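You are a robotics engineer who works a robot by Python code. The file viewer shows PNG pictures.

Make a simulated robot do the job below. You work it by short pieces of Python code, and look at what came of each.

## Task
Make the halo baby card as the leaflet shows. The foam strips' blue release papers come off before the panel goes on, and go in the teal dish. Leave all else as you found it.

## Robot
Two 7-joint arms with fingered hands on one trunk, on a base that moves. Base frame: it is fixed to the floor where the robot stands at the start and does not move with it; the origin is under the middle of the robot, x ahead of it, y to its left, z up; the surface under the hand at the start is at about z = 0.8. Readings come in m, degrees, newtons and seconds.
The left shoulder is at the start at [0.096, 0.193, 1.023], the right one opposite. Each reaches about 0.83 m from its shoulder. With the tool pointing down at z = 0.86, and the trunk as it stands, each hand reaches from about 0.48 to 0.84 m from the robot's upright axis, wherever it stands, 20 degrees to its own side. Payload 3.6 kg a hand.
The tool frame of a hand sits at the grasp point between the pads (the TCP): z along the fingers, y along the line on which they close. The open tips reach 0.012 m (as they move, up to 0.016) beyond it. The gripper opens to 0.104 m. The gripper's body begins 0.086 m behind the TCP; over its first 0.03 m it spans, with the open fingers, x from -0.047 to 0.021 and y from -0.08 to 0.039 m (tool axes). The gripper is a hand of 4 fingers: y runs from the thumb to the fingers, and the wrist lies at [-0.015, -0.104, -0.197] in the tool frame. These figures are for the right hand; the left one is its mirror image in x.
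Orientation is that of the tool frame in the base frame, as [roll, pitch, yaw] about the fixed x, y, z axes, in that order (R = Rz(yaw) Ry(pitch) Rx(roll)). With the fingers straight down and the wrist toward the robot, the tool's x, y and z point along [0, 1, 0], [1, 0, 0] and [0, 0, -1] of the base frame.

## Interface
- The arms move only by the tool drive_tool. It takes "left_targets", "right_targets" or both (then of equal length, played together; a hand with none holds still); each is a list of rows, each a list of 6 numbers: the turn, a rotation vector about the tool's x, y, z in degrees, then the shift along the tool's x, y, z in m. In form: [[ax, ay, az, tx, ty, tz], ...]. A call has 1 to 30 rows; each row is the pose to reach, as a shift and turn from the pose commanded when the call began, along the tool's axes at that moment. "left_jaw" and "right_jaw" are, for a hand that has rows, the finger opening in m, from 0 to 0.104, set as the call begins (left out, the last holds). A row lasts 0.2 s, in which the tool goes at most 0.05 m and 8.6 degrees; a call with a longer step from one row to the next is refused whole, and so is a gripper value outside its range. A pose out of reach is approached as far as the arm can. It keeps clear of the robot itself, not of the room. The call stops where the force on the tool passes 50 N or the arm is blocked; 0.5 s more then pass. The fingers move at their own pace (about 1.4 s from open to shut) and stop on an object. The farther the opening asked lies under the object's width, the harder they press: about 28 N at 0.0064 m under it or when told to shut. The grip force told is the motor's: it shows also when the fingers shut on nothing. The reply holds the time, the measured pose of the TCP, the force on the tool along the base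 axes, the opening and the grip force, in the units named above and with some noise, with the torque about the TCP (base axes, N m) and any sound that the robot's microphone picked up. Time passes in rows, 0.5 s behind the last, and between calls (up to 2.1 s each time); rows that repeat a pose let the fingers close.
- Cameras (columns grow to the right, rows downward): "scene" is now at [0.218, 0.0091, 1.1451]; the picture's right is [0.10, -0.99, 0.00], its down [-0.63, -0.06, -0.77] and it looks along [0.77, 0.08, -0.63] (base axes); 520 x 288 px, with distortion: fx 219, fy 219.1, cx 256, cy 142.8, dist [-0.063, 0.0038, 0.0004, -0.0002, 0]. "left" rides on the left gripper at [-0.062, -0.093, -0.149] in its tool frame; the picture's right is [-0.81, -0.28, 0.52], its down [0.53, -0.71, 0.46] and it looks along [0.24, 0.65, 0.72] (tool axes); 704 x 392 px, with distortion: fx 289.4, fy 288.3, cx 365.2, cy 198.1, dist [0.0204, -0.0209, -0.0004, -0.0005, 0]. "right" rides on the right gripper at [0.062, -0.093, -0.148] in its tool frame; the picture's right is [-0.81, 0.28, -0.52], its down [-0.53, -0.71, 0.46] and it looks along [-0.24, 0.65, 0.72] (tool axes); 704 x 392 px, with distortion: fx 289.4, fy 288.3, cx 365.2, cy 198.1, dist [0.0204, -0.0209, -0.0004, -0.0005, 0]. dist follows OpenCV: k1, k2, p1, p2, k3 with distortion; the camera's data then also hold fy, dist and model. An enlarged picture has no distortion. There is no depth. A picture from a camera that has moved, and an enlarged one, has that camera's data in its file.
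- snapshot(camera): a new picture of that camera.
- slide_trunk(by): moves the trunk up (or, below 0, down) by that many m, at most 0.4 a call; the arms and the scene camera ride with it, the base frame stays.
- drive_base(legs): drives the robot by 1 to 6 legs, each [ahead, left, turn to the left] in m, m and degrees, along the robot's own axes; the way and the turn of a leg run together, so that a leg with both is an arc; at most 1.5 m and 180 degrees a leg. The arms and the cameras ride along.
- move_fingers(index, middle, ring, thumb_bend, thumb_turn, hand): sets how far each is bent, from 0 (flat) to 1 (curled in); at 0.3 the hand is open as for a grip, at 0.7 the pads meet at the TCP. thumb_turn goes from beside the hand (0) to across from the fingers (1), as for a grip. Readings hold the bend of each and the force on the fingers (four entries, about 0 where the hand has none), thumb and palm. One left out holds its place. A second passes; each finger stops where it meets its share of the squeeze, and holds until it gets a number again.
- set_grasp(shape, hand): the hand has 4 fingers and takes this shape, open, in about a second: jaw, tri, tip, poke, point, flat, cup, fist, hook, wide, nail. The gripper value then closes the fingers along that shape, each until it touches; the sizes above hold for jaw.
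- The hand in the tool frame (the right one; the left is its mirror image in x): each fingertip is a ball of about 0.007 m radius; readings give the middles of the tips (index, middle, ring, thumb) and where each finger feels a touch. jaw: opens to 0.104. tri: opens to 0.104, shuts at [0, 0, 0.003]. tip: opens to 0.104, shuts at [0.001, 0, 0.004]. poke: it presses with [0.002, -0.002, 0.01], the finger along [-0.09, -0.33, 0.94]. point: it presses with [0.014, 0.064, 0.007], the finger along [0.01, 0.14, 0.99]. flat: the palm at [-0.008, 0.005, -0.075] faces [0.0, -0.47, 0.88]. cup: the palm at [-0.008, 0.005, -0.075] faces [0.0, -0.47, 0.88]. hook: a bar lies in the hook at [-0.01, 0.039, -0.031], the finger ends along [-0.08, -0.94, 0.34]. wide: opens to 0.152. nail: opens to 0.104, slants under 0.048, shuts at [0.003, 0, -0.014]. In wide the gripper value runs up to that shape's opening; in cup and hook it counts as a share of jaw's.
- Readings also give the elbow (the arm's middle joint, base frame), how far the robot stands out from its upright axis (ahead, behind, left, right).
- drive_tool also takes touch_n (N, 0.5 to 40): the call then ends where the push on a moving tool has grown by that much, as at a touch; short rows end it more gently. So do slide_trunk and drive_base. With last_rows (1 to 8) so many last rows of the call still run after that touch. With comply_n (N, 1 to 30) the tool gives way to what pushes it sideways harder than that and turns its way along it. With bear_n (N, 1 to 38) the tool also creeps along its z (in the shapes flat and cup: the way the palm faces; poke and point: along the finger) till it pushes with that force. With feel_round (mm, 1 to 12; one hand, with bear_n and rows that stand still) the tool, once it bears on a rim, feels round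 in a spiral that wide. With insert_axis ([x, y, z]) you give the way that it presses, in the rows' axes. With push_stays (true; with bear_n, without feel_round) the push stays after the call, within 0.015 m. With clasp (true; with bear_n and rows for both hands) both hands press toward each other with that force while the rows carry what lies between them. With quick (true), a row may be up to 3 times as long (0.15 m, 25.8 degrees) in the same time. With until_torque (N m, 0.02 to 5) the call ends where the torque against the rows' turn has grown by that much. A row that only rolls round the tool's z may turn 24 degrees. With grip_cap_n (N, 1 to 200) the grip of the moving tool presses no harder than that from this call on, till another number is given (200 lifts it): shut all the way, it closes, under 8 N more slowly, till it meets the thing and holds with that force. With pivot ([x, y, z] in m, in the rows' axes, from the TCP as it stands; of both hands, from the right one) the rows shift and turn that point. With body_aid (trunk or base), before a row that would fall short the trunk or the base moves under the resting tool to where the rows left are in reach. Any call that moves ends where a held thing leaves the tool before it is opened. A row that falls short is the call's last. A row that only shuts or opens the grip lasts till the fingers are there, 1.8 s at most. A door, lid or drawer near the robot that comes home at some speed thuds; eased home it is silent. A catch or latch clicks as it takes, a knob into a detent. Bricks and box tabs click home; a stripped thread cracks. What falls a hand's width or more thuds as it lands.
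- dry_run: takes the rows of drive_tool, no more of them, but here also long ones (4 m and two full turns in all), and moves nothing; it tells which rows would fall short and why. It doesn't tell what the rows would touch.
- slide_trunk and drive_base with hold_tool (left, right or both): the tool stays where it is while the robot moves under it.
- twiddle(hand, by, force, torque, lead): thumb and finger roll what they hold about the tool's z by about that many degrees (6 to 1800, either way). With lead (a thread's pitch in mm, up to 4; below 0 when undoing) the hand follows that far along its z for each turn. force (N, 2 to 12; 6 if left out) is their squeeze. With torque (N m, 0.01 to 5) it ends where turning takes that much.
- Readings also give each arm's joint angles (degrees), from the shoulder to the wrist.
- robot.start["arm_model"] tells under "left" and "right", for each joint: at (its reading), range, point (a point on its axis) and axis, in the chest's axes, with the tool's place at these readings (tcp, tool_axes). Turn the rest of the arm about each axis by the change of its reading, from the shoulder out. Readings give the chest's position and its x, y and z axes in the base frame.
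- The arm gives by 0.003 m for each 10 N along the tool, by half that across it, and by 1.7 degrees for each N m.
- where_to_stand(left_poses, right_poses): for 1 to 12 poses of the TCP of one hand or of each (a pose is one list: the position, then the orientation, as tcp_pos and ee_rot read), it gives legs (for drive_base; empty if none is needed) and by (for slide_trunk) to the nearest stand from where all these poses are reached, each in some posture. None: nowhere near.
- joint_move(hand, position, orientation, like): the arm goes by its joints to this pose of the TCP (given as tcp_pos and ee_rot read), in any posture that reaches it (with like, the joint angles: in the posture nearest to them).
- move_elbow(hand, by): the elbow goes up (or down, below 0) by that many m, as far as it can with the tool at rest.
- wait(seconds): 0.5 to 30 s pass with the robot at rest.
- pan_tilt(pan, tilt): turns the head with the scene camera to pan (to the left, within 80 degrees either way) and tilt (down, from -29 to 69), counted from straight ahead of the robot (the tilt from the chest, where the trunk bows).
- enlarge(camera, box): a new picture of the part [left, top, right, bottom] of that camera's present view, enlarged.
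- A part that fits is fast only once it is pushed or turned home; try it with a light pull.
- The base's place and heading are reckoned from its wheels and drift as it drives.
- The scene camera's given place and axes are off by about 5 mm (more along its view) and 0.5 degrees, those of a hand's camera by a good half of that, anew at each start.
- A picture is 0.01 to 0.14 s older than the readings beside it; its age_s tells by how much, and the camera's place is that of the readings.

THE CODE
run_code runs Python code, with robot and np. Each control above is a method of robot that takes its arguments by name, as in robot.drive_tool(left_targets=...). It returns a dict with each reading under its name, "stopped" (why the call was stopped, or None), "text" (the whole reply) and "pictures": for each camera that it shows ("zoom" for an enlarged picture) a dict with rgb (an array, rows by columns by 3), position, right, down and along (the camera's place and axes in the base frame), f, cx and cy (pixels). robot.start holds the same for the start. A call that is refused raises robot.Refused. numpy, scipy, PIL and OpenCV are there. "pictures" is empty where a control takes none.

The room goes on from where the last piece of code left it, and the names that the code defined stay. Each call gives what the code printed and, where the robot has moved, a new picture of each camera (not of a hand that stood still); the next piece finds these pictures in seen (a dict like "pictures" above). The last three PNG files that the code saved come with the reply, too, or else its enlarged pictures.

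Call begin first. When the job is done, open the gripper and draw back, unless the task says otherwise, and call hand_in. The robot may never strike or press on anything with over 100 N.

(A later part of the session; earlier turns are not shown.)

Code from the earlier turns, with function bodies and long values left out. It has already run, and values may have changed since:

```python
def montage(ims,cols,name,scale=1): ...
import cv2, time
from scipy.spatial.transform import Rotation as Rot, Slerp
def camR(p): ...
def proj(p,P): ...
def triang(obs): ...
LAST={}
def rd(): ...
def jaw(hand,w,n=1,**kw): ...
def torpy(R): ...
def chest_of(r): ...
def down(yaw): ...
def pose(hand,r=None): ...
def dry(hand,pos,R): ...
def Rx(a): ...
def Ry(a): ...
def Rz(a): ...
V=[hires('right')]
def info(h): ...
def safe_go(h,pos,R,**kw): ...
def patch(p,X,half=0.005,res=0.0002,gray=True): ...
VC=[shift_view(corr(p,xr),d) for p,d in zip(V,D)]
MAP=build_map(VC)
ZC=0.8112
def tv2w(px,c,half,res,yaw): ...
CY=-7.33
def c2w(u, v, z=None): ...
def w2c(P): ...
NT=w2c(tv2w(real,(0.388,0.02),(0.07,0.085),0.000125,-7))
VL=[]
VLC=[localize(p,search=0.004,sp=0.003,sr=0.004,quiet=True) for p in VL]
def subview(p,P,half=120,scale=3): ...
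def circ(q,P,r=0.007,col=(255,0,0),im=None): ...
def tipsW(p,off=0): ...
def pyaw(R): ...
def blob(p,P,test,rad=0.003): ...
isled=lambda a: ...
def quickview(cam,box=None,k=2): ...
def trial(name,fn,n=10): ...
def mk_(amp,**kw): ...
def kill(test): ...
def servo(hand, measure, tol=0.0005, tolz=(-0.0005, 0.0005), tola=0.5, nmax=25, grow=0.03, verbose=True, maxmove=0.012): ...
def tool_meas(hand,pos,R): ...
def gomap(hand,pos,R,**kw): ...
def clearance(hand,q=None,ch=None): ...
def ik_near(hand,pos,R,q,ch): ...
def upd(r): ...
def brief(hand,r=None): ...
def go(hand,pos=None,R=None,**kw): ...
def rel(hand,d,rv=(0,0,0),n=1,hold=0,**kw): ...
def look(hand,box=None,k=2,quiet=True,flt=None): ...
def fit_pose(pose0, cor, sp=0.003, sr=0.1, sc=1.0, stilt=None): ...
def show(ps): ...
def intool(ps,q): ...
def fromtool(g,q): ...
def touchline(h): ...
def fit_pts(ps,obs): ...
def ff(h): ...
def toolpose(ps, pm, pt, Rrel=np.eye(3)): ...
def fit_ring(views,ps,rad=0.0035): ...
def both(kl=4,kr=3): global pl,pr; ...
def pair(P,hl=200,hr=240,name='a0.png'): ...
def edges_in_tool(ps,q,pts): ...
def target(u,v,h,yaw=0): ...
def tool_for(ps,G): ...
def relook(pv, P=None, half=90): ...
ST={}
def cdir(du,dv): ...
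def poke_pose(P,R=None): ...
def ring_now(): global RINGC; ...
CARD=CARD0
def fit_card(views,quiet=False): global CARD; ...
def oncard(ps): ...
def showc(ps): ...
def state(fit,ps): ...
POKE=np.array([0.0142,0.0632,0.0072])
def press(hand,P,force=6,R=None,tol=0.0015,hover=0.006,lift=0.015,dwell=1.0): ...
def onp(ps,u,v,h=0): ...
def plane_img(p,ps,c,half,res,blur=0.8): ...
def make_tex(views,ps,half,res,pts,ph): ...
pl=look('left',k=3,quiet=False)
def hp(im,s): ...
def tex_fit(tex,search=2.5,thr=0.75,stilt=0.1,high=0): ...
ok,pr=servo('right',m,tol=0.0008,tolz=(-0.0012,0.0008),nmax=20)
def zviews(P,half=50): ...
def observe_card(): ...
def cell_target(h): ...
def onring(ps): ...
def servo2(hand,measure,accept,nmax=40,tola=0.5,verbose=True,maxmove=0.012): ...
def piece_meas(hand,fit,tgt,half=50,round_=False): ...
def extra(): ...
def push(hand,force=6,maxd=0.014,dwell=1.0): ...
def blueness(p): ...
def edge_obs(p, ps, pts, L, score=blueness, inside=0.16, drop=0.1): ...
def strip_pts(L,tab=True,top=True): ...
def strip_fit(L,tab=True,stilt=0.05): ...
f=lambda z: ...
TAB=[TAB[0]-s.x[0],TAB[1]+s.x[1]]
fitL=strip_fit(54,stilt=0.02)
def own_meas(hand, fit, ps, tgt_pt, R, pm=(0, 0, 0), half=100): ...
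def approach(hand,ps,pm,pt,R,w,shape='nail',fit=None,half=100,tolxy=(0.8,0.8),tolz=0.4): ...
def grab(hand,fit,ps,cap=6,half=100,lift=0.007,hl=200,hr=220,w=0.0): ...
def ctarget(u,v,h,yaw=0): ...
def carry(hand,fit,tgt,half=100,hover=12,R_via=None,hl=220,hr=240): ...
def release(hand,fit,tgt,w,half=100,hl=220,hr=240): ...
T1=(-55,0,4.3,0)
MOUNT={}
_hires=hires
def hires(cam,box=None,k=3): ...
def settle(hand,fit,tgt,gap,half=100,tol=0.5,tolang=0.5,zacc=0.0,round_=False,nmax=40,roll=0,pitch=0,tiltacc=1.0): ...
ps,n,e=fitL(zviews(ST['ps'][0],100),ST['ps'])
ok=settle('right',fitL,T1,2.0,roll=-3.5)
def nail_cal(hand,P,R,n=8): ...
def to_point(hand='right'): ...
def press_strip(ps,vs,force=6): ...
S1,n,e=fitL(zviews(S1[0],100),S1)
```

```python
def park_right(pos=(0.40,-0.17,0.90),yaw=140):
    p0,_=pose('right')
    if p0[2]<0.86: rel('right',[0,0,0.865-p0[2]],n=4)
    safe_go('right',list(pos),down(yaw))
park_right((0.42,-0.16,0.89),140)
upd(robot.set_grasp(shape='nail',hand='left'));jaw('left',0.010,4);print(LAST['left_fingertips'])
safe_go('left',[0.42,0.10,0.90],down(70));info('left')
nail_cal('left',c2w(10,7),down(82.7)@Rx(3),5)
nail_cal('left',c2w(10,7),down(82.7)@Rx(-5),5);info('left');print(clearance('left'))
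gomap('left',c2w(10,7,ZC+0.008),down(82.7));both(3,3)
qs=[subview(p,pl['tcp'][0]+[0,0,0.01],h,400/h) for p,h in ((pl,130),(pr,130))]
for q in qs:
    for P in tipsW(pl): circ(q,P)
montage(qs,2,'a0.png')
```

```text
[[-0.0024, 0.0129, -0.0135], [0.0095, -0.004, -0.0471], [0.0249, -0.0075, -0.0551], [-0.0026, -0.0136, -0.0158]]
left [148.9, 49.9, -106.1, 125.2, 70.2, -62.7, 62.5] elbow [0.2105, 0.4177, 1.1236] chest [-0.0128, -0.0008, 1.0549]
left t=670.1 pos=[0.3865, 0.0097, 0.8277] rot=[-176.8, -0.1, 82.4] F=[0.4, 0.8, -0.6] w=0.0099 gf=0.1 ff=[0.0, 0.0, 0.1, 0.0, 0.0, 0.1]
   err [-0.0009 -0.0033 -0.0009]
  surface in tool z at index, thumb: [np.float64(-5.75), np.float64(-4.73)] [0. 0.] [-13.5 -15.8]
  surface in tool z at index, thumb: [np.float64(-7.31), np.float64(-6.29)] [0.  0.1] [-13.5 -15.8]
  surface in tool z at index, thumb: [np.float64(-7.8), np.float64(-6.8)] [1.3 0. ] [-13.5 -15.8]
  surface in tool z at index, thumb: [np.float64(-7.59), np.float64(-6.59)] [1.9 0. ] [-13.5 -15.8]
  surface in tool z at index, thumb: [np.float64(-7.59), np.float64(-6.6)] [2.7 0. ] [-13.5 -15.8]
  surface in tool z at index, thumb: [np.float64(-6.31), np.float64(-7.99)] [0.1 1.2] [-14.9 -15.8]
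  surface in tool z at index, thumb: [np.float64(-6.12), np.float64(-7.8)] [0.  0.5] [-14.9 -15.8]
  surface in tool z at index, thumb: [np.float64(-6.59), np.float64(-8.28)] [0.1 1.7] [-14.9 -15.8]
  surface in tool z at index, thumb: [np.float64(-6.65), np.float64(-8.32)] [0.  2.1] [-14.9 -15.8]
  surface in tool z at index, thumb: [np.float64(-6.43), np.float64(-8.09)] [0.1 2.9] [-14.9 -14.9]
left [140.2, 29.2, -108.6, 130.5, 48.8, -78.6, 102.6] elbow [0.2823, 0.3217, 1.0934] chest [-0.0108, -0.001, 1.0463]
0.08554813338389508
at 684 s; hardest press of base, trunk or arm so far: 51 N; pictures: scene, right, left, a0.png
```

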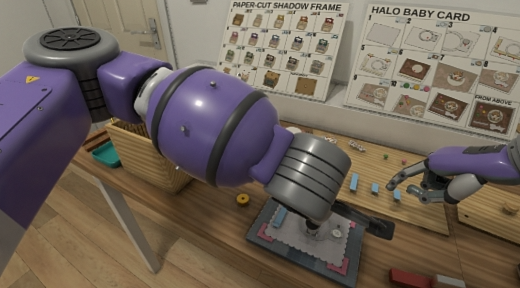

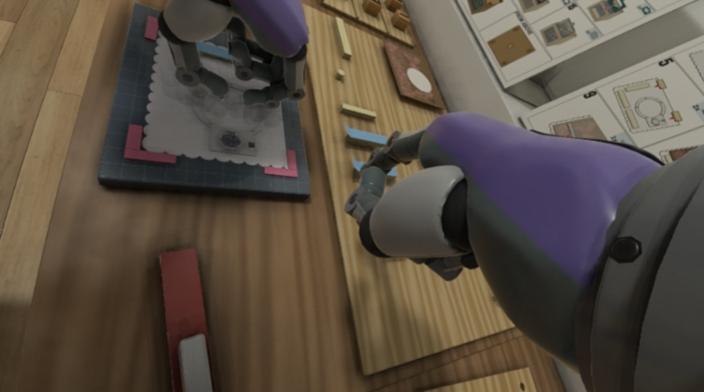

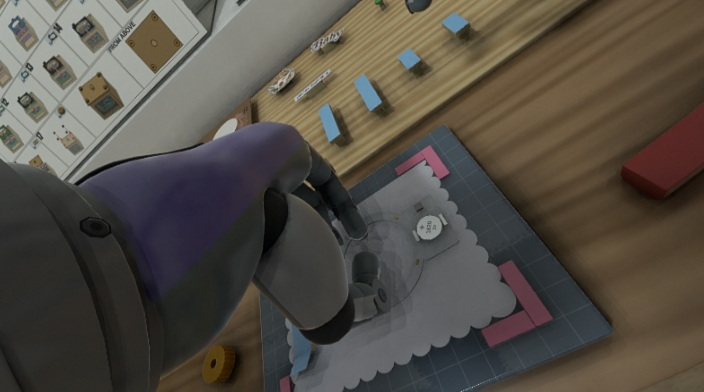

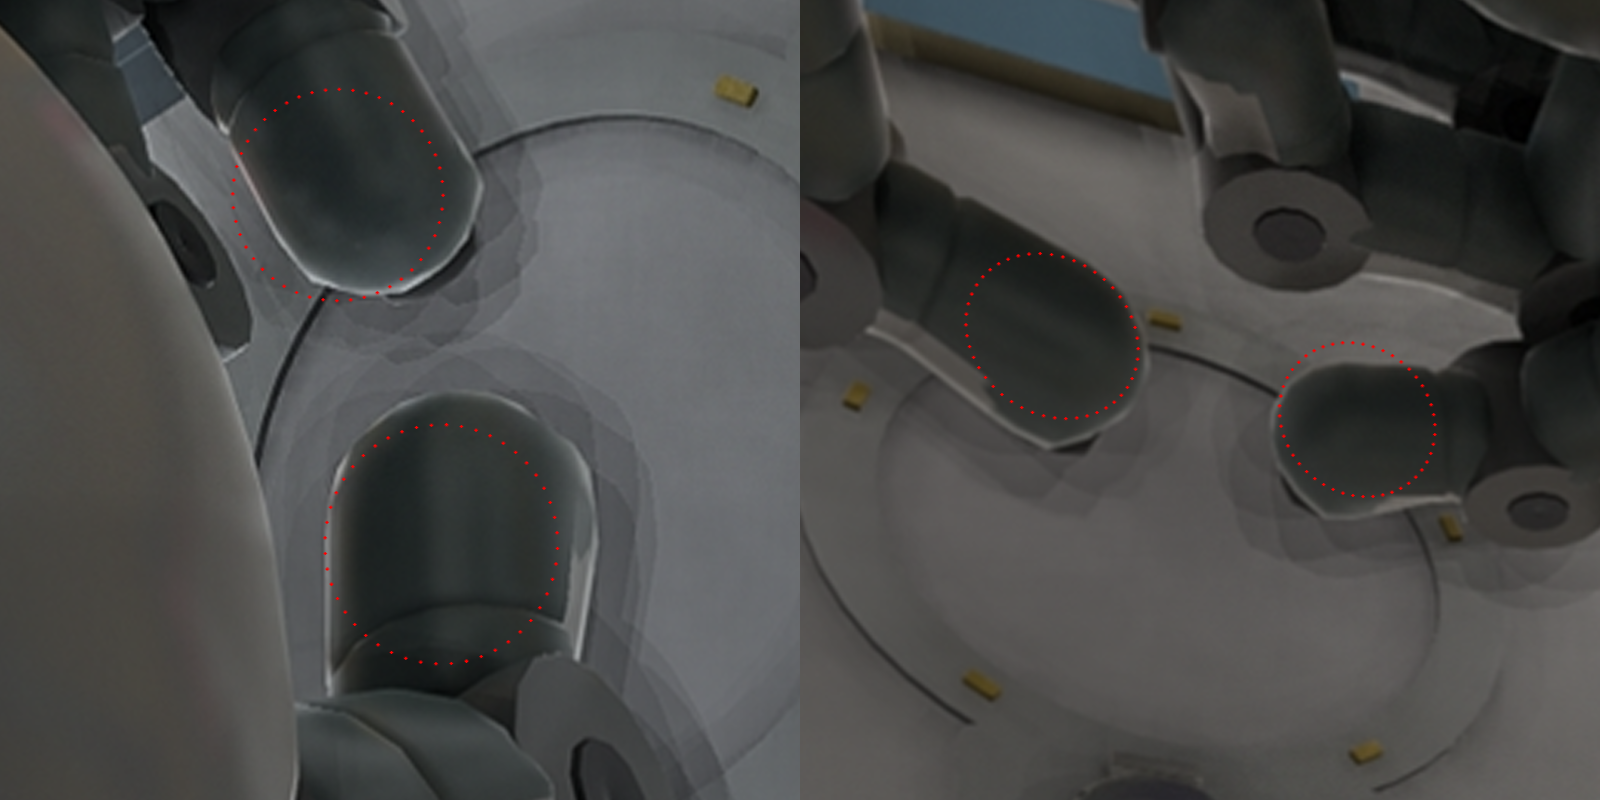

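```python
c,R=pl['tcp']
for a,b in [((378,192),(552,437)),((462,522),(265,350))]:
    P,e=triang([(qs[0],a),(qs[1],b)]);print((R.T@(P-c)*1000).round(1),np.round(np.array(e)*1000,2))
rel('left',[0,0,0.04],n=4)
LN=np.array([-4.2,0.0,-7.5])
TABM=lambda L,t=0.55:(0,-L/2-TAB[0]*t,TAB[1]*t)
Rt=down(CY+0.7)
jaw('left',0.021,4)
tp=onp(S1,*TABM(54))-Rt@((LN+[0,0,-1.0])/1000);print(dry('left',tp+[0,0,0.04],Rt))
safe_go('left',c2w(-30,-10,0.87),down(40))
gomap('left',tp+[0,0,0.04],Rt);info('left');print(clearance('left'))
upd(robot.move_elbow(hand='left',by=0.08));info('left');print(clearance('left'),clearance('left',ik_near('left',tp+[0,0,0.002],Rt,LAST['left_joint angles'],chest_of(LAST))))
Rh=down(165);th=c2w(22,5,ZC+0.02)-Rh@POKE;print(dry('right',th,Rh))
```

```text
[ -4.6  12.4 -14.3] [0.41 0.41]
[ -3.5 -12.7 -15. ] [0.29 0.29]
every row is in reach
left fingertips at the last pose, as now bent (base frame): [[0.354, 0.062, 0.863], [0.368, 0.082, 0.897], [0.384, 0.083, 0.905], [0.359, 0.098, 0.865]]
left [132.3, 51.7, -96.5, 113.3, 117.6, -57.7, -43.6] elbow [0.2183, 0.4213, 1.0588] chest [-0.0126, 0.0005, 1.0508]
0.043932823753748754
left [154.0, 46.1, -125.0, 113.2, 135.3, -44.0, -56.3] elbow [0.2175, 0.4023, 1.1392] chest [-0.013, -0.0003, 1.0535]
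0.06532021594731952 0.03781186833657521
every row is in reach
right fingertips at the last pose, as now bent (base frame): [[0.383, -0.001, 0.839], [0.388, -0.074, 0.896], [0.402, -0.081, 0.902], [0.371, -0.031, 0.865]]
at 692 s; hardest press of base, trunk or arm so far: 51 N; pictures: scene, left
```

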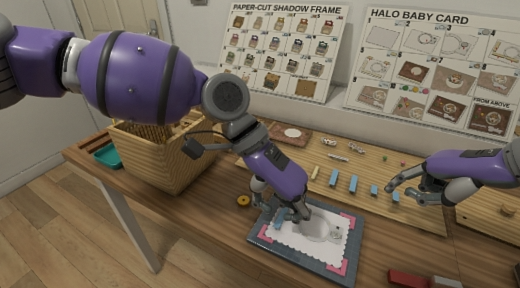

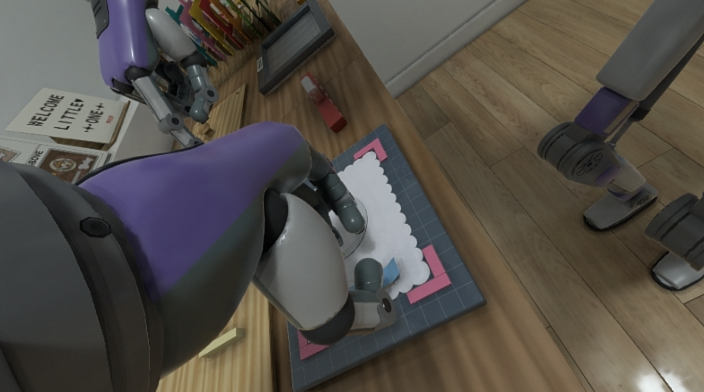

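```python
def hold_card(u,v,force=10,yaw=165):
    Rh=down(yaw);P=onp(CARD,u,v,0)
    if LAST['right_shape']!='point': to_point()
    th=P-Rh@POKE
    d=dry('right',th+[0,0,0.03],Rh).split('\n')[0]
    if not d.startswith('every'): raise RuntimeError(d)
    gomap('right',th+[0,0,0.03],Rh);gomap('right',th+[0,0,0.006],Rh)
    return push('right',force,0.014)
hold_card(22,5)
pr=look('right',k=3,quiet=False);pl=look('left',k=3,quiet=False);fit_card([pl,pr])
S1c=(np.array([-55.2,0.38,4.0]),0.7)
def oncard_pose(c): return ctarget(*c[0],c[1])
S1=oncard_pose(S1c)
def tab_servo(ps,L,R,t=0.55,dz=1.0):
    tp=onp(ps,*TABM(L,t))-R@((LN+[0,0,-dz])/1000)
    m=tool_meas('left',tp,R)
    e,a,_=m()
    if e[2]>0.016: rel('left',-e+[0,0,0.012],-a,n=3);e,a,_=m()
    rel('left',-e+[0,0,0.0015],-a,n=4,touch_n=2.5);print(clearance('left'))
    if LAST['stopped']: brief('left')
    return servo2('left',m,lambda e,a,k:np.linalg.norm(e[:2])<0.9*(1+.03*k) and abs(e[2])<0.5*(1+.03*k) and np.linalg.norm(a)<1,tola=0.8)
ok=tab_servo(S1,54,Rt);brief('right')
both(3,4);qs=pair(onp(S1,*TABM(54)),150,170)
```

```text
pressed [-0.63, -1.53, 8.42] [8.6 0. ] ['[[0.0152, 0.0631, 0.0052], -, -, -]'] []
loc right 13 inl 11 med px 0.60 d [-1.05  0.46  0.76  0.92 -0.39  0.94]
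loc left 4 inl 3 med px 0.35 d [-0.23 -0.35 -0.66  0.05 -0.12 -0.28]
card pos [0.3806 0.0226 0.811 ] card [-0.6   0.52] z-card -0.24 yaw-card 0.04 tilt [-0.   0.1] 16 0.14
localize: only 3 matches
0.0333788886545507
localize: only 3 matches
   0 [ 0.11 -2.6   0.59] [ 0.15 -0.    0.  ] [0.  0.1] -0.3
localize: only 3 matches
   1 [-0.16  0.7  -0.14] [ 0.18 -0.02 -0.01] [0.  0.1] -0.4
servo ok after 1 [-0.16  0.7  -0.14] [ 0.18 -0.02 -0.01]
right t=705.8 pos=[0.3812, -0.0626, 0.8166] rot=[178.9, -0.4, 164.6] F=[-1.6, -0.4, 7.4] w=0.0962 gf=0.1 ff=[7.8, 0.0, 0.0, 0.0, 0.0, 0.0]
localize: only 3 matches
at 706 s; hardest press of base, trunk or arm so far: 51 N; pictures: scene, right, left, a0.png
```

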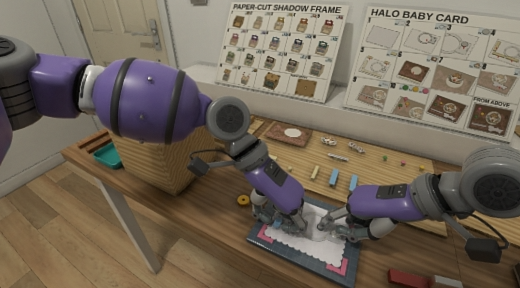

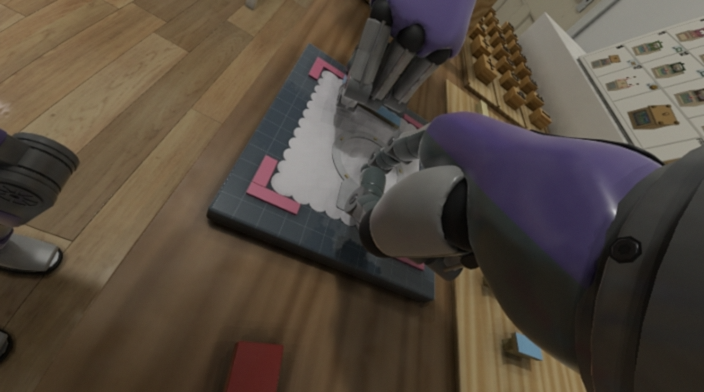

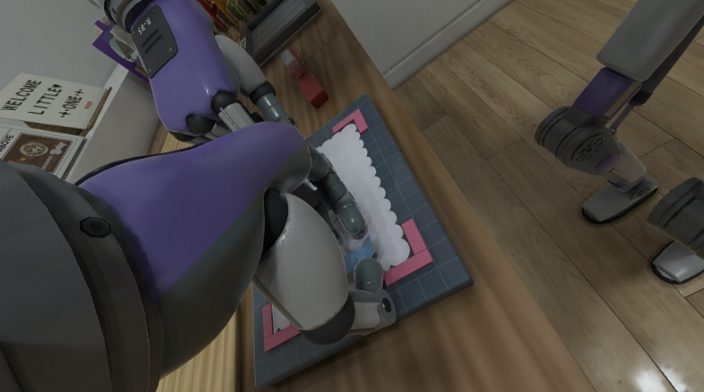

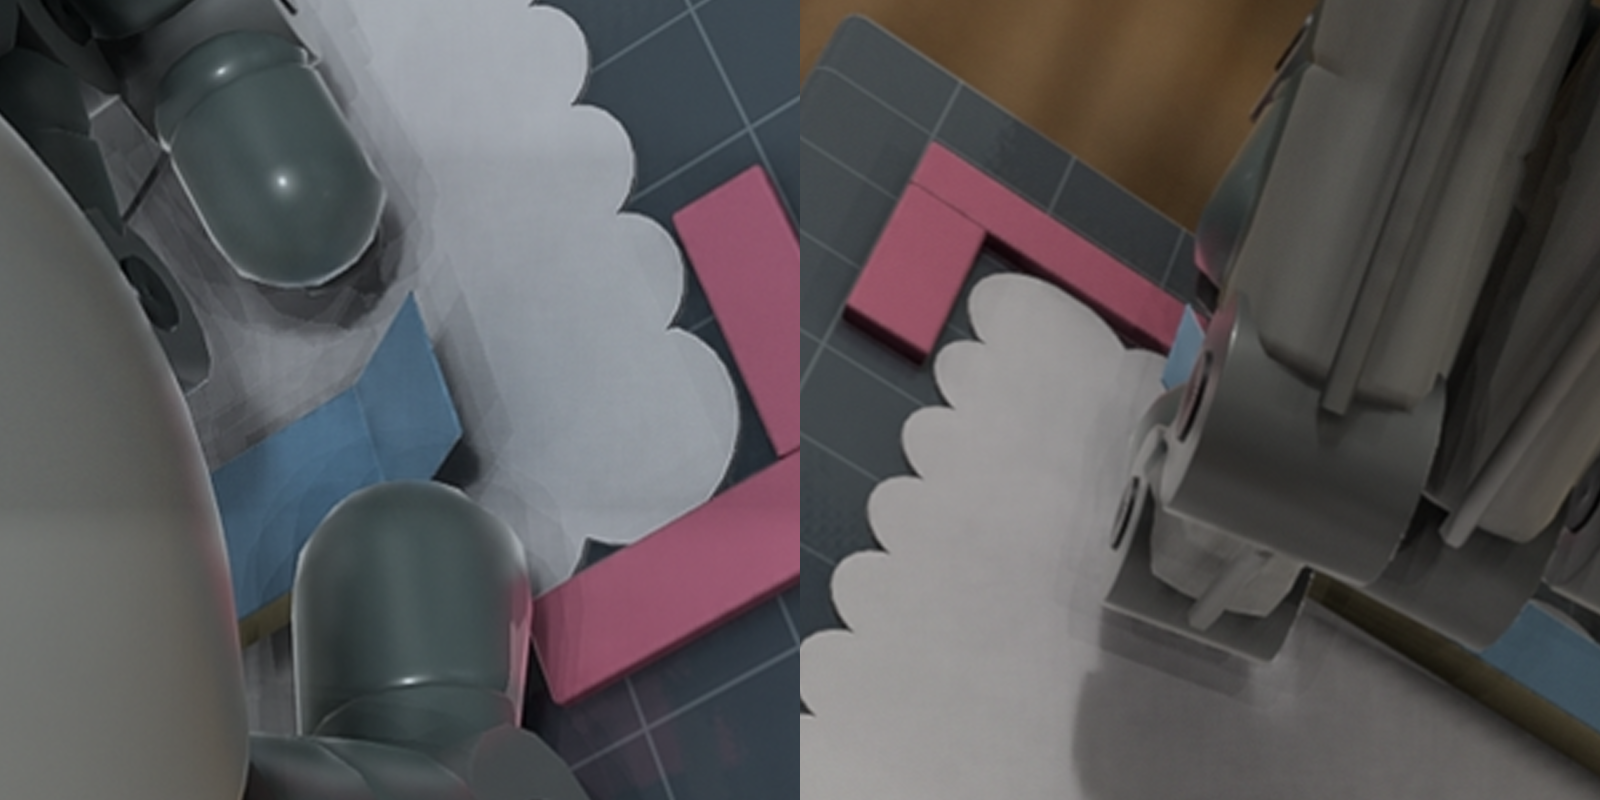

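```python
mp=np.array([w2c(m_['X']) for m_ in MAP if abs(m_['X'][2]-0.8102)<0.00025 and abs(w2c(m_['X'])[0])<93 and abs(w2c(m_['X'])[1])<72])
print(len(mp))
CTp=w2c(tv2w([(120,125),(221,125),(1233,130),(1334,231),(19,224),(16,1022),(1330,1030),(626,128)],(0.388,0.02),(0.07,0.085),0.000125,-7));print(CTp.round(1))
du=(CTp[2,0]-CTp[0,0])/11;dv=(CTp[4,1]-CTp[5,1])/8;u0=CTp[0,0];v0=CTp[0,1];print(du,dv)
def refs(X):
    o=[]
    for p in VC+VLC:
        if np.linalg.norm(X-p['position'])<0.42 and patch(p,X,0.0045) is not None: o.append((p,None))
    return o
have=np.array([m_['X'] for m_ in MAP if not m_.get('dead')]);add=0
cands=[]
for i in range(-1,13):
    for j in range(0,11):
        u=u0+i*du;v=v0-j*dv
        if abs(u)<74 and abs(v)<58.5: continue
        if 44<abs(u)<83 and 28<abs(v)<67: continue
        cands.append(c2w(u,v,0.8102))
for su in (-1,1):
    for sv in (-1,1):
        for u,v in [(78.7,62.9),(48.7,62.9),(78.7,32.9),(70.7,62.9)]: cands.append(c2w(su*u,sv*v,0.8121))
for X in cands:
    if np.min(np.linalg.norm(have-X,axis=1))<0.003: continue
    o=refs(X)
    if o: MAP.append(dict(X=X,ob=o));add+=1
print('added',add)
CARDPTS=[]
for uv in NT[2:]:
    X=c2w(*uv);CARDPTS.append(dict(X=X,ob=refs(X)))
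pr=look('right',k=3,quiet=False);pl=look('left',k=3,quiet=False);fit_card([pl]);fit_card([pr]);fit_card([pl,pr])
S1=oncard_pose(S1c);c,R=pl['tcp'];print('tab point in tool',(R.T@(onp(S1,*TABM(54))-c)*1000).round(1),'wanted',LN+[0,0,-1])
def draw_strip(q,ps,L,col=(255,0,0)):
    w=6.35
    P=[onp(ps,*a) for a in [(-w,-L/2-TAB[0],TAB[1]),(w,-L/2-TAB[0],TAB[1]),(w,-L/2,0),(w,L/2,0),(-w,L/2,0),(-w,-L/2,0)]]
    cv2.polylines(q['rgb'],[(proj(q,np.array(P))*16).astype('int32')],True,col,1,cv2.LINE_AA,4)
qs=[subview(p,onp(S1,*TABM(54)),h,400/h) for p,h in ((pl,150),(pr,170))]
for q in qs: draw_strip(q,S1,54)
montage(qs,2,'a0.png')
```

```text
22
[[-69.3  62.2]
 [-56.7  62.3]
 [ 69.8  62.4]
 [ 82.5  49.8]
 [-81.9  49.7]
 [-81.7 -50. ]
 [ 82.6 -50.1]
 [ -6.   62.2]]
12.647844740234932 12.468813167791952
added 11
loc right 14 inl 11 med px 0.64 d [-1.1   0.42  0.85  0.2   0.19  0.28]
loc left 13 inl 13 med px 0.25 d [ 0.25 -0.4   0.82 -0.66  0.23 -0.47]
card pos [0.3805 0.0226 0.8111] card [-0.57  0.5 ] z-card -0.07 yaw-card 0.02 tilt [-0.   0.1] 9 0.04
card pos [0.3804 0.0221 0.8114] card [-0.11  0.46] z-card 0.24 yaw-card -0.02 tilt [0.1 0.1] 11 0.12
card pos [0.3806 0.0225 0.8111] card [-0.48  0.52] z-card -0.09 yaw-card 0.02 tilt [0.  0.1] 20 0.07
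tab point in tool [-5.2 -0.1 -7.8] wanted [-4.2  0.  -8.5]
at 706 s; hardest press of base, trunk or arm so far: 51 N; pictures: a0.png
```

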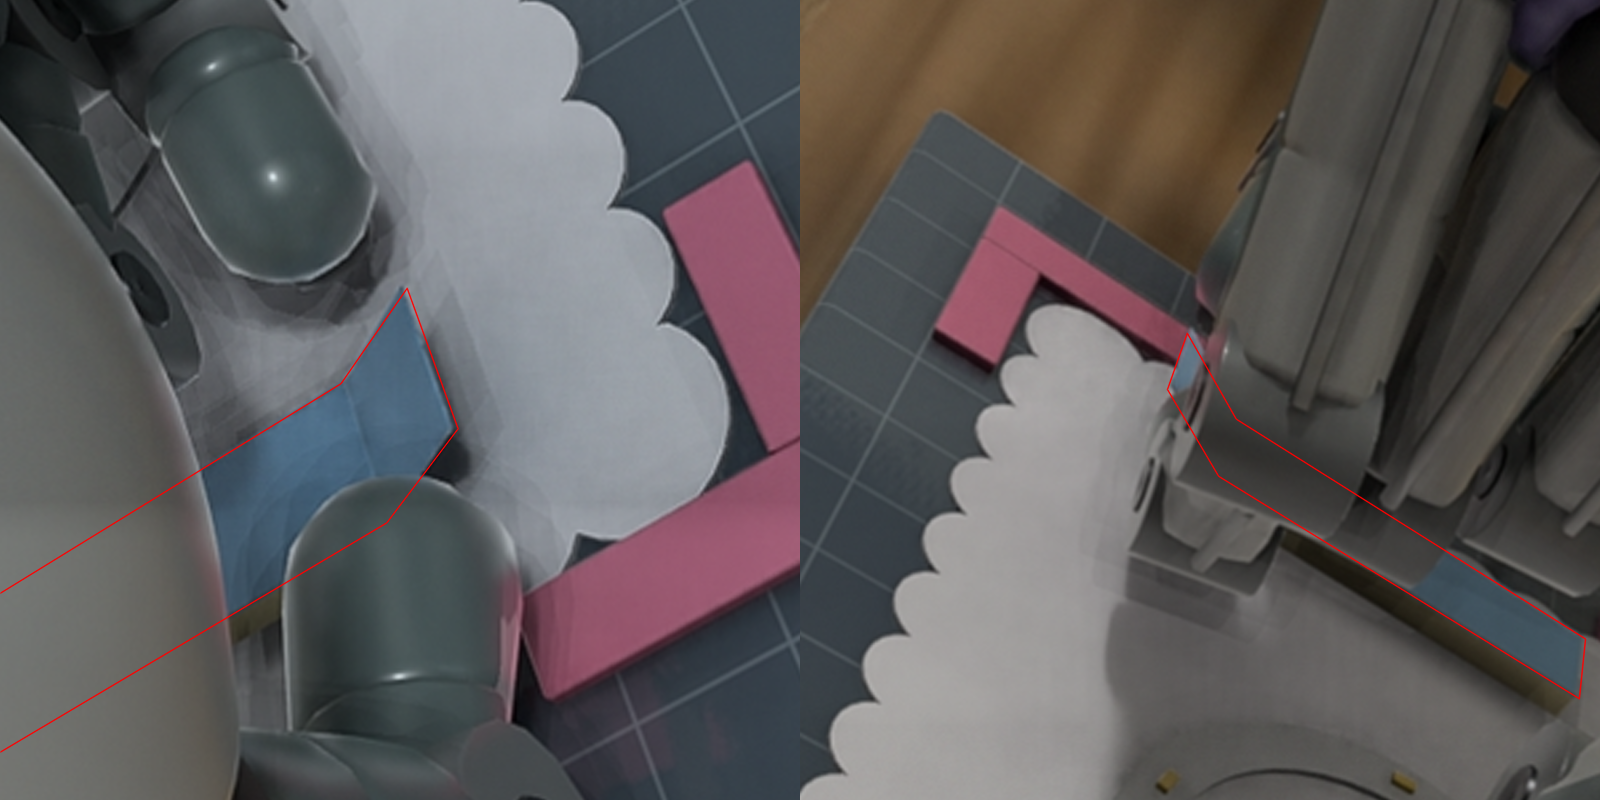

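```python
tp=onp(S1,*TABM(54))-Rt@((LN+[0,0,-1.3])/1000)
ok=servo2('left',tool_meas('left',tp,Rt),lambda e,a,k:np.linalg.norm(e[:2])<0.9*(1+.03*k) and abs(e[2])<0.5*(1+.03*k),tola=0.8)
jaw('left',0.0,12,grip_cap_n=6);brief('left');touchline('left');brief('right')
both(3,4);qs=pair(onp(S1,*TABM(54)),150,170,'a1.png')
for k in range(3):
    rel('left',[0,0,0.0015],n=1,hold=2);brief('left');touchline('left')
    if LAST['stopped']: break
brief('right')
both(3,4);qs=pair(onp(S1,*TABM(54)),150,170)
```

```text
0 [-0.    1.02  0.91] [ 0.15 -0.01 -0.03] [0.  0.1] -0.4
   1 [-0.65 -0.71  0.11] [0.2 0.  0. ] [0. 0.] -0.5
   2 [ 0.22 -0.62  0.57] [ 0.18  0.01 -0.04] [0.1 0. ] 0.0
   3 [0.08 0.05 0.65] [ 0.08 -0.13 -0.05] [0. 0.] -1.0
   4 [-0.33  0.56  0.85] [ 0.08 -0.12 -0.03] [0.1 0. ] 0.5
   5 [0.64 0.09 0.28] [ 0.2   0.06 -0.05] [0. 0.] 0.2
servo ok after 5 [0.64 0.09 0.28] [ 0.2   0.06 -0.05]
left t=712.6 pos=[0.3581, 0.0807, 0.8122] rot=[-179.8, 0.0, -6.6] F=[0.47, -0.25, 0.24] w=0.0067 gf=5.6 ff=[5.2, 0.0, 0.0, 0.0, 5.0, 0.1]
['left_fingertips: [[-0.0039, 0.0091, -0.0136], [0.0101, -0.0032, -0.0587], [0.025, -0.0048, -0.0644], [-0.0035, -0.0123, -0.0151]]', 'left_touch: [[-0.0037, 0.0036, -0.0071], -, -, [-0.0021, -0.0073, -0.0074]]']
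right t=712.6 pos=[0.3811, -0.0625, 0.8167] rot=[178.9, -0.4, 164.6] F=[-0.37, -0.57, 7.75] w=0.0958 gf=0.0 ff=[8.0, 0.1, 0.0, 0.0, 0.0, 0.0]
left t=713.3 pos=[0.359, 0.0811, 0.8144] rot=[-179.8, 0.0, -6.6] F=[0.53, 0.17, 0.03] w=0.0066 gf=5.9 ff=[4.9, 0.0, 0.0, 0.1, 5.0, 0.0]
['left_fingertips: [[-0.0039, 0.0091, -0.0136], [0.0101, -0.0032, -0.0587], [0.025, -0.0048, -0.0644], [-0.0035, -0.0123, -0.0151]]', 'left_touch: [[-0.0026, 0.0035, -0.0073], -, -, [-0.0027, -0.0079, -0.008]]']
left t=714.0 pos=[0.3592, 0.0816, 0.8151] rot=[-179.8, -0.1, -6.6] F=[-0.02, 0.02, 0.33] w=0.0066 gf=6.2 ff=[4.9, 0.0, 0.0, 0.0, 5.0, 0.0]
['left_fingertips: [[-0.0039, 0.0091, -0.0136], [0.0101, -0.0032, -0.0587], [0.025, -0.0048, -0.0644], [-0.0035, -0.0123, -0.0151]]', 'left_touch: [[-0.0028, 0.0039, -0.0069], -, -, [-0.0035, -0.008, -0.0078]]']
left t=714.7 pos=[0.3587, 0.0816, 0.8153] rot=[-179.8, 0.0, -6.6] F=[0.11, 0.11, 0.08] w=0.0066 gf=5.9 ff=[4.8, 0.0, 0.0, 0.1, 4.9, 0.0]
['left_fingertips: [[-0.0039, 0.0091, -0.0136], [0.0101, -0.0032, -0.0587], [0.025, -0.0048, -0.0644], [-0.0035, -0.0123, -0.0151]]', 'left_touch: [[-0.0026, 0.0043, -0.0071], -, -, [-0.0023, -0.0087, -0.0071]]']
right t=714.7 pos=[0.3812, -0.0625, 0.8168] rot=[178.9, -0.4, 164.6] F=[-0.89, -0.6, 7.74] w=0.0958 gf=0.0 ff=[7.9, 0.0, 0.0, 0.0, 0.0, 0.0]
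at 715 s; hardest press of base, trunk or arm so far: 51 N; pictures: scene, left, a1.png, a0.png
```

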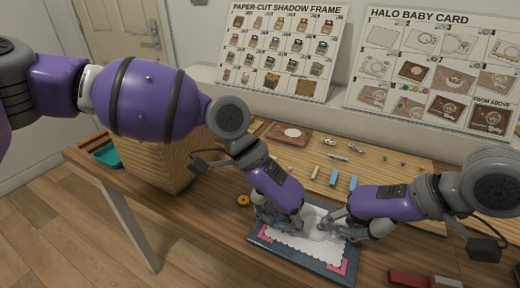

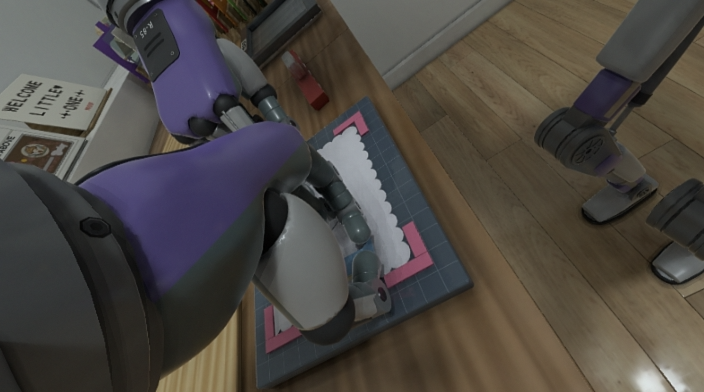

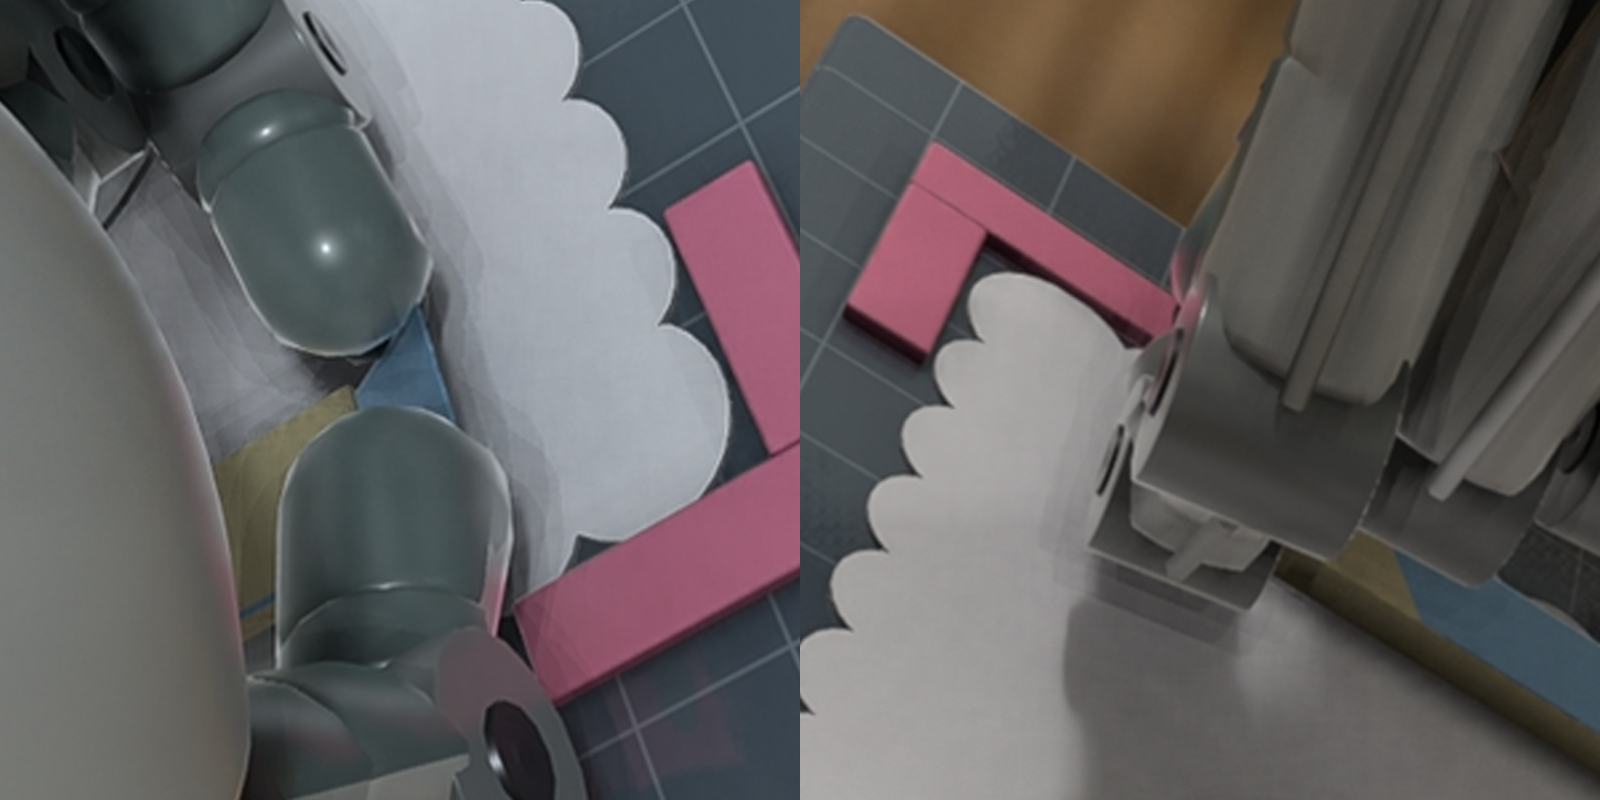

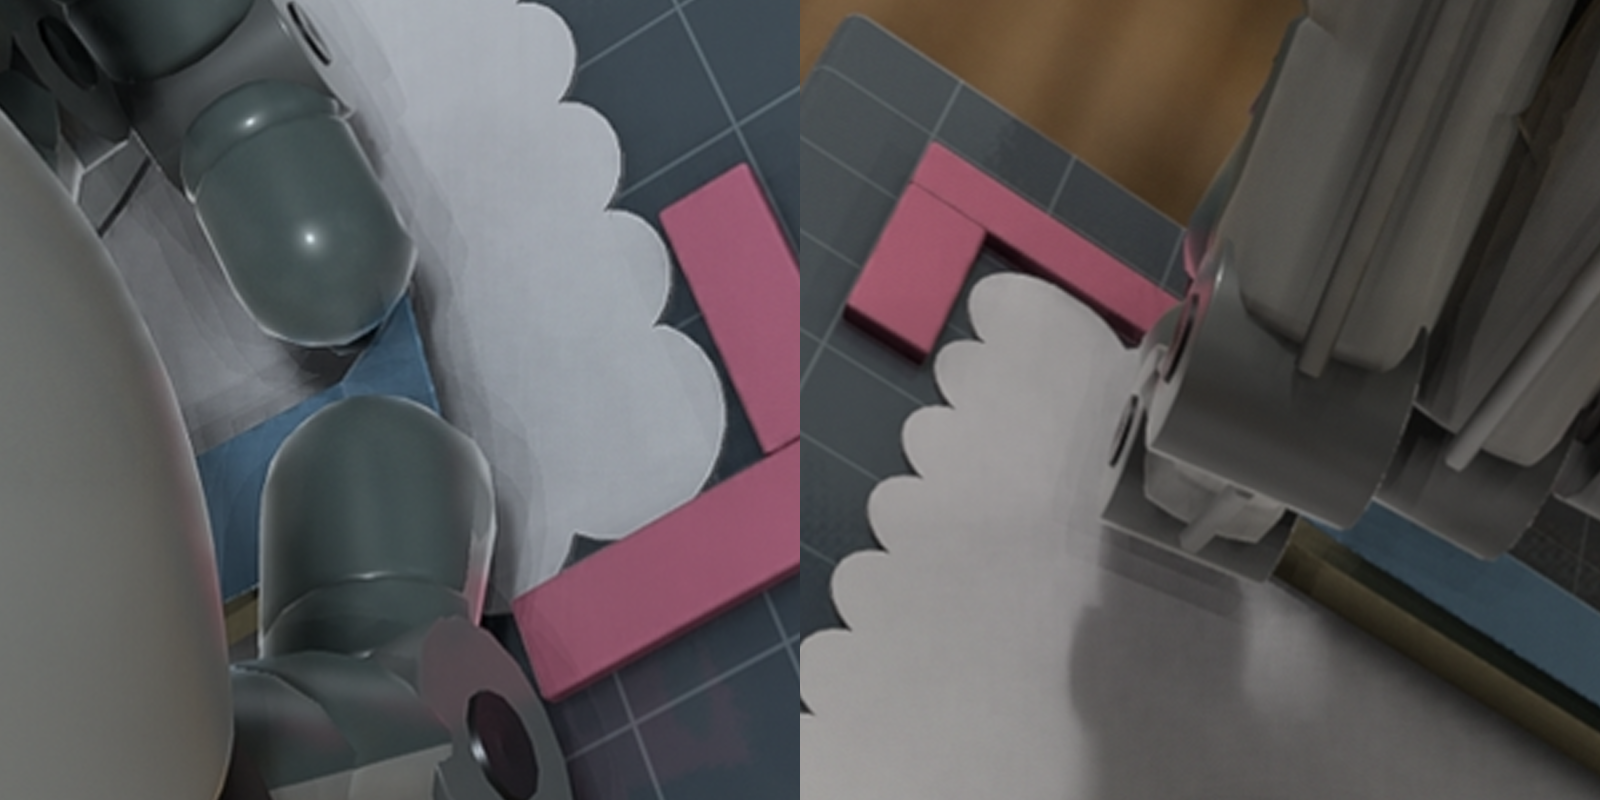

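```python
rel('left',[0,0,0.012],n=4,hold=1,touch_n=3);brief('left')
rel('left',[0,0,0.04],n=4);brief('left');touchline('left')
rel('right',[0,0,0.04],n=4)
both(3,3);fit_card([pl,pr])
Pp=(onp(S1,0,0)+[0,0,0.055],S1[1]);Pp,n,e=fitL([pl,pr],Pp,5);print(showc(Pp),n,e);GP=intool(Pp,pl);print(GP[0],torpy(GP[1]))
qs=[subview(p,S1[0]+[0,0,0.025],h,400/h) for p,h in ((pl,300),(pr,300))]
for q in qs: draw_strip(q,Pp,54)
montage(qs,2,'a0.png')
robot.pan_tilt(pan=55,tilt=35)
```

```text
left t=716.1 pos=[0.3593, 0.0813, 0.8263] rot=[-179.8, -0.1, -6.6] F=[0.3, -0.3, -0.1] w=0.0066 gf=6.1 ff=[4.7, 0.0, 0.0, 0.0, 5.0, 0.0]
left t=717.1 pos=[0.3589, 0.0815, 0.8396] rot=[-179.8, 0.0, -6.6] F=[-0.3, 0.8, -1.0] w=0.0 gf=2.6 ff=[0.0, 0.1, 0.0, 0.0, 0.0, 0.1] STOPPED: stopped in row 3 (left hand): the held thing left the tool; the commanded pose is now the measured one
['left_fingertips: [[-0.004, 0.0044, -0.0128], [0.0089, -0.0041, -0.0482], [0.0247, -0.0061, -0.055], [-0.0028, -0.0079, -0.0151]]']
card pos [0.3804 0.0215 0.8112] card [0.47 0.44] z-card -0.02 yaw-card 0.03 tilt [-0.   0.1] 28 0.11
strip not found
on card [-56.16   0.51  58.9 ] yaw 0.69 tilt [0.  0.1] 0 99
[ 0.0282 -0.0003 -0.0333] [-179.8755    0.2285   89.9335]
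at 720 s; hardest press of base, trunk or arm so far: 51 N; pictures: scene, right, left, a0.png
```

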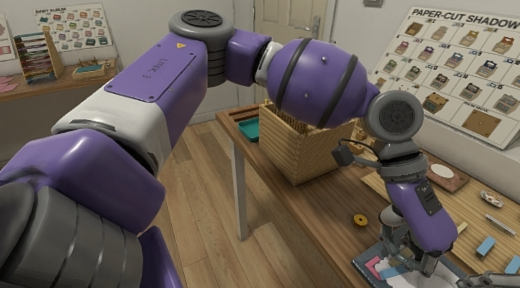

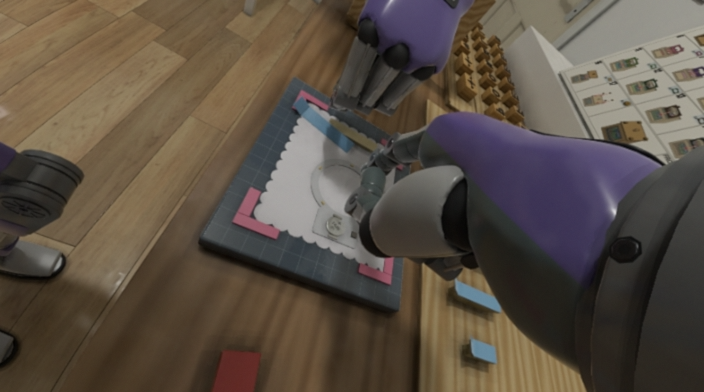

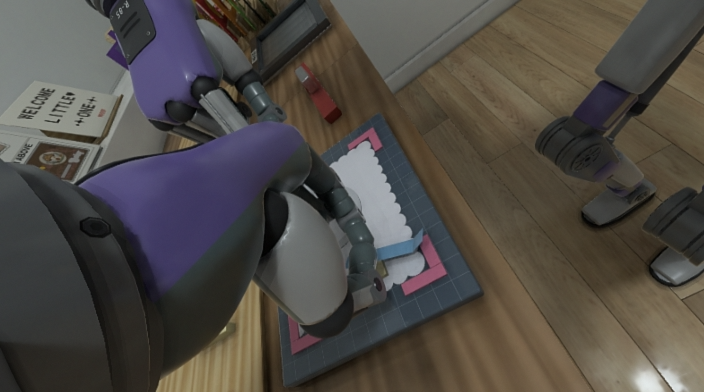

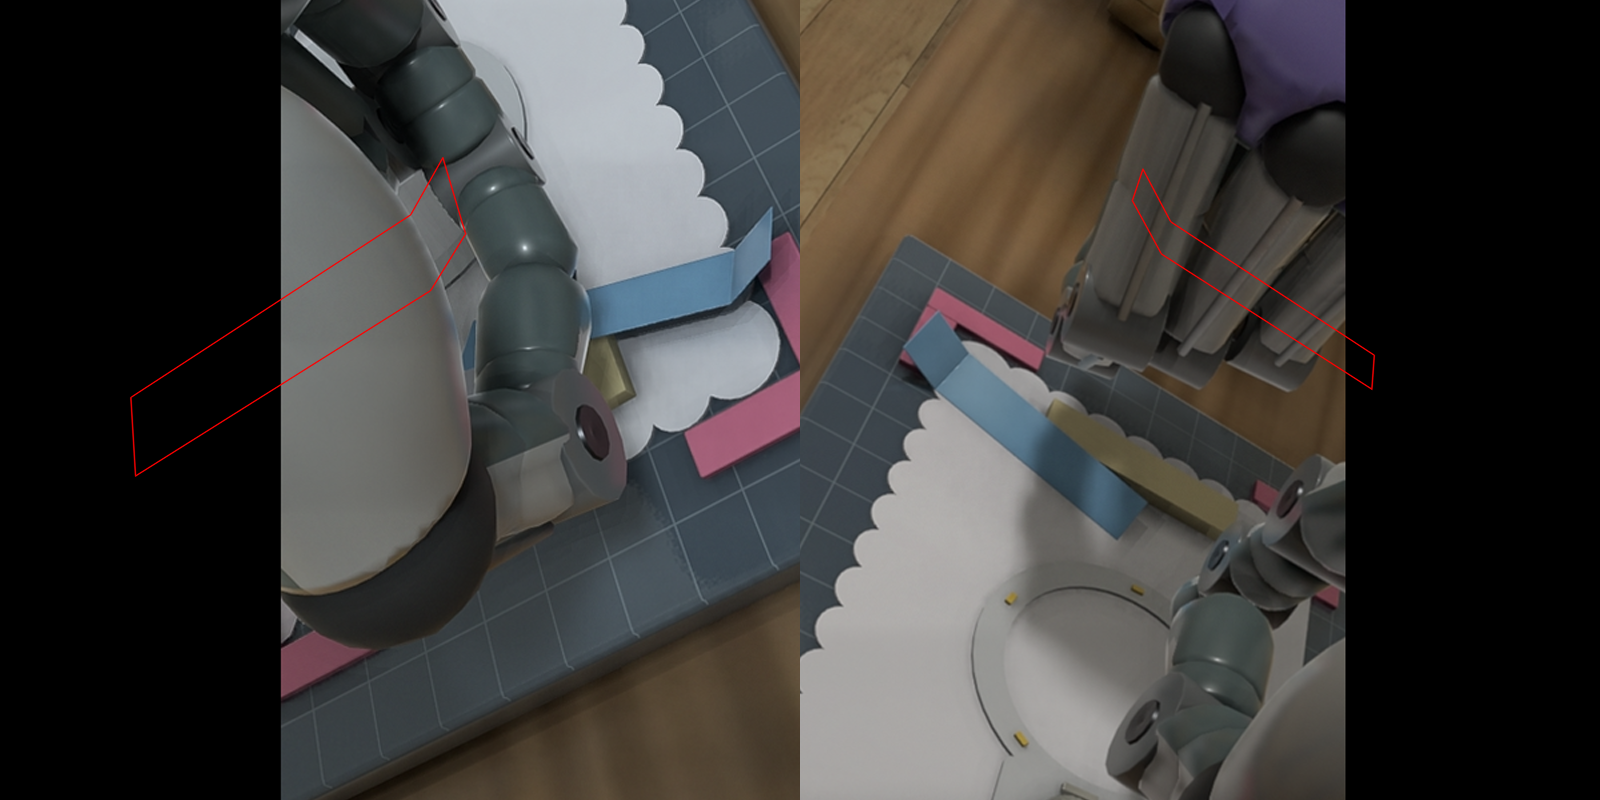

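```python
rel('left',[0,0,0.03],n=3);jaw('left',0.021,3)
safe_go('left',c2w(-75,20,0.89),down(25));print(clearance('left'))
park_right((0.40,-0.07,0.87),150);upd(robot.set_grasp(shape='nail',hand='right'));jaw('right',0.03,3)
both(3,3);fit_card([pl,pr]);P0=c2w(-42,-25,ZC+0.003)
qs=pair(P0,260,260)
```

```text
0.08587812660904975
card pos [0.3804 0.0216 0.8112] card [0.45 0.48] z-card -0.03 yaw-card 0.03 tilt [0. 0.] 46 0.07
at 730 s; hardest press of base, trunk or arm so far: 51 N; pictures: scene, right, left, a0.png
```

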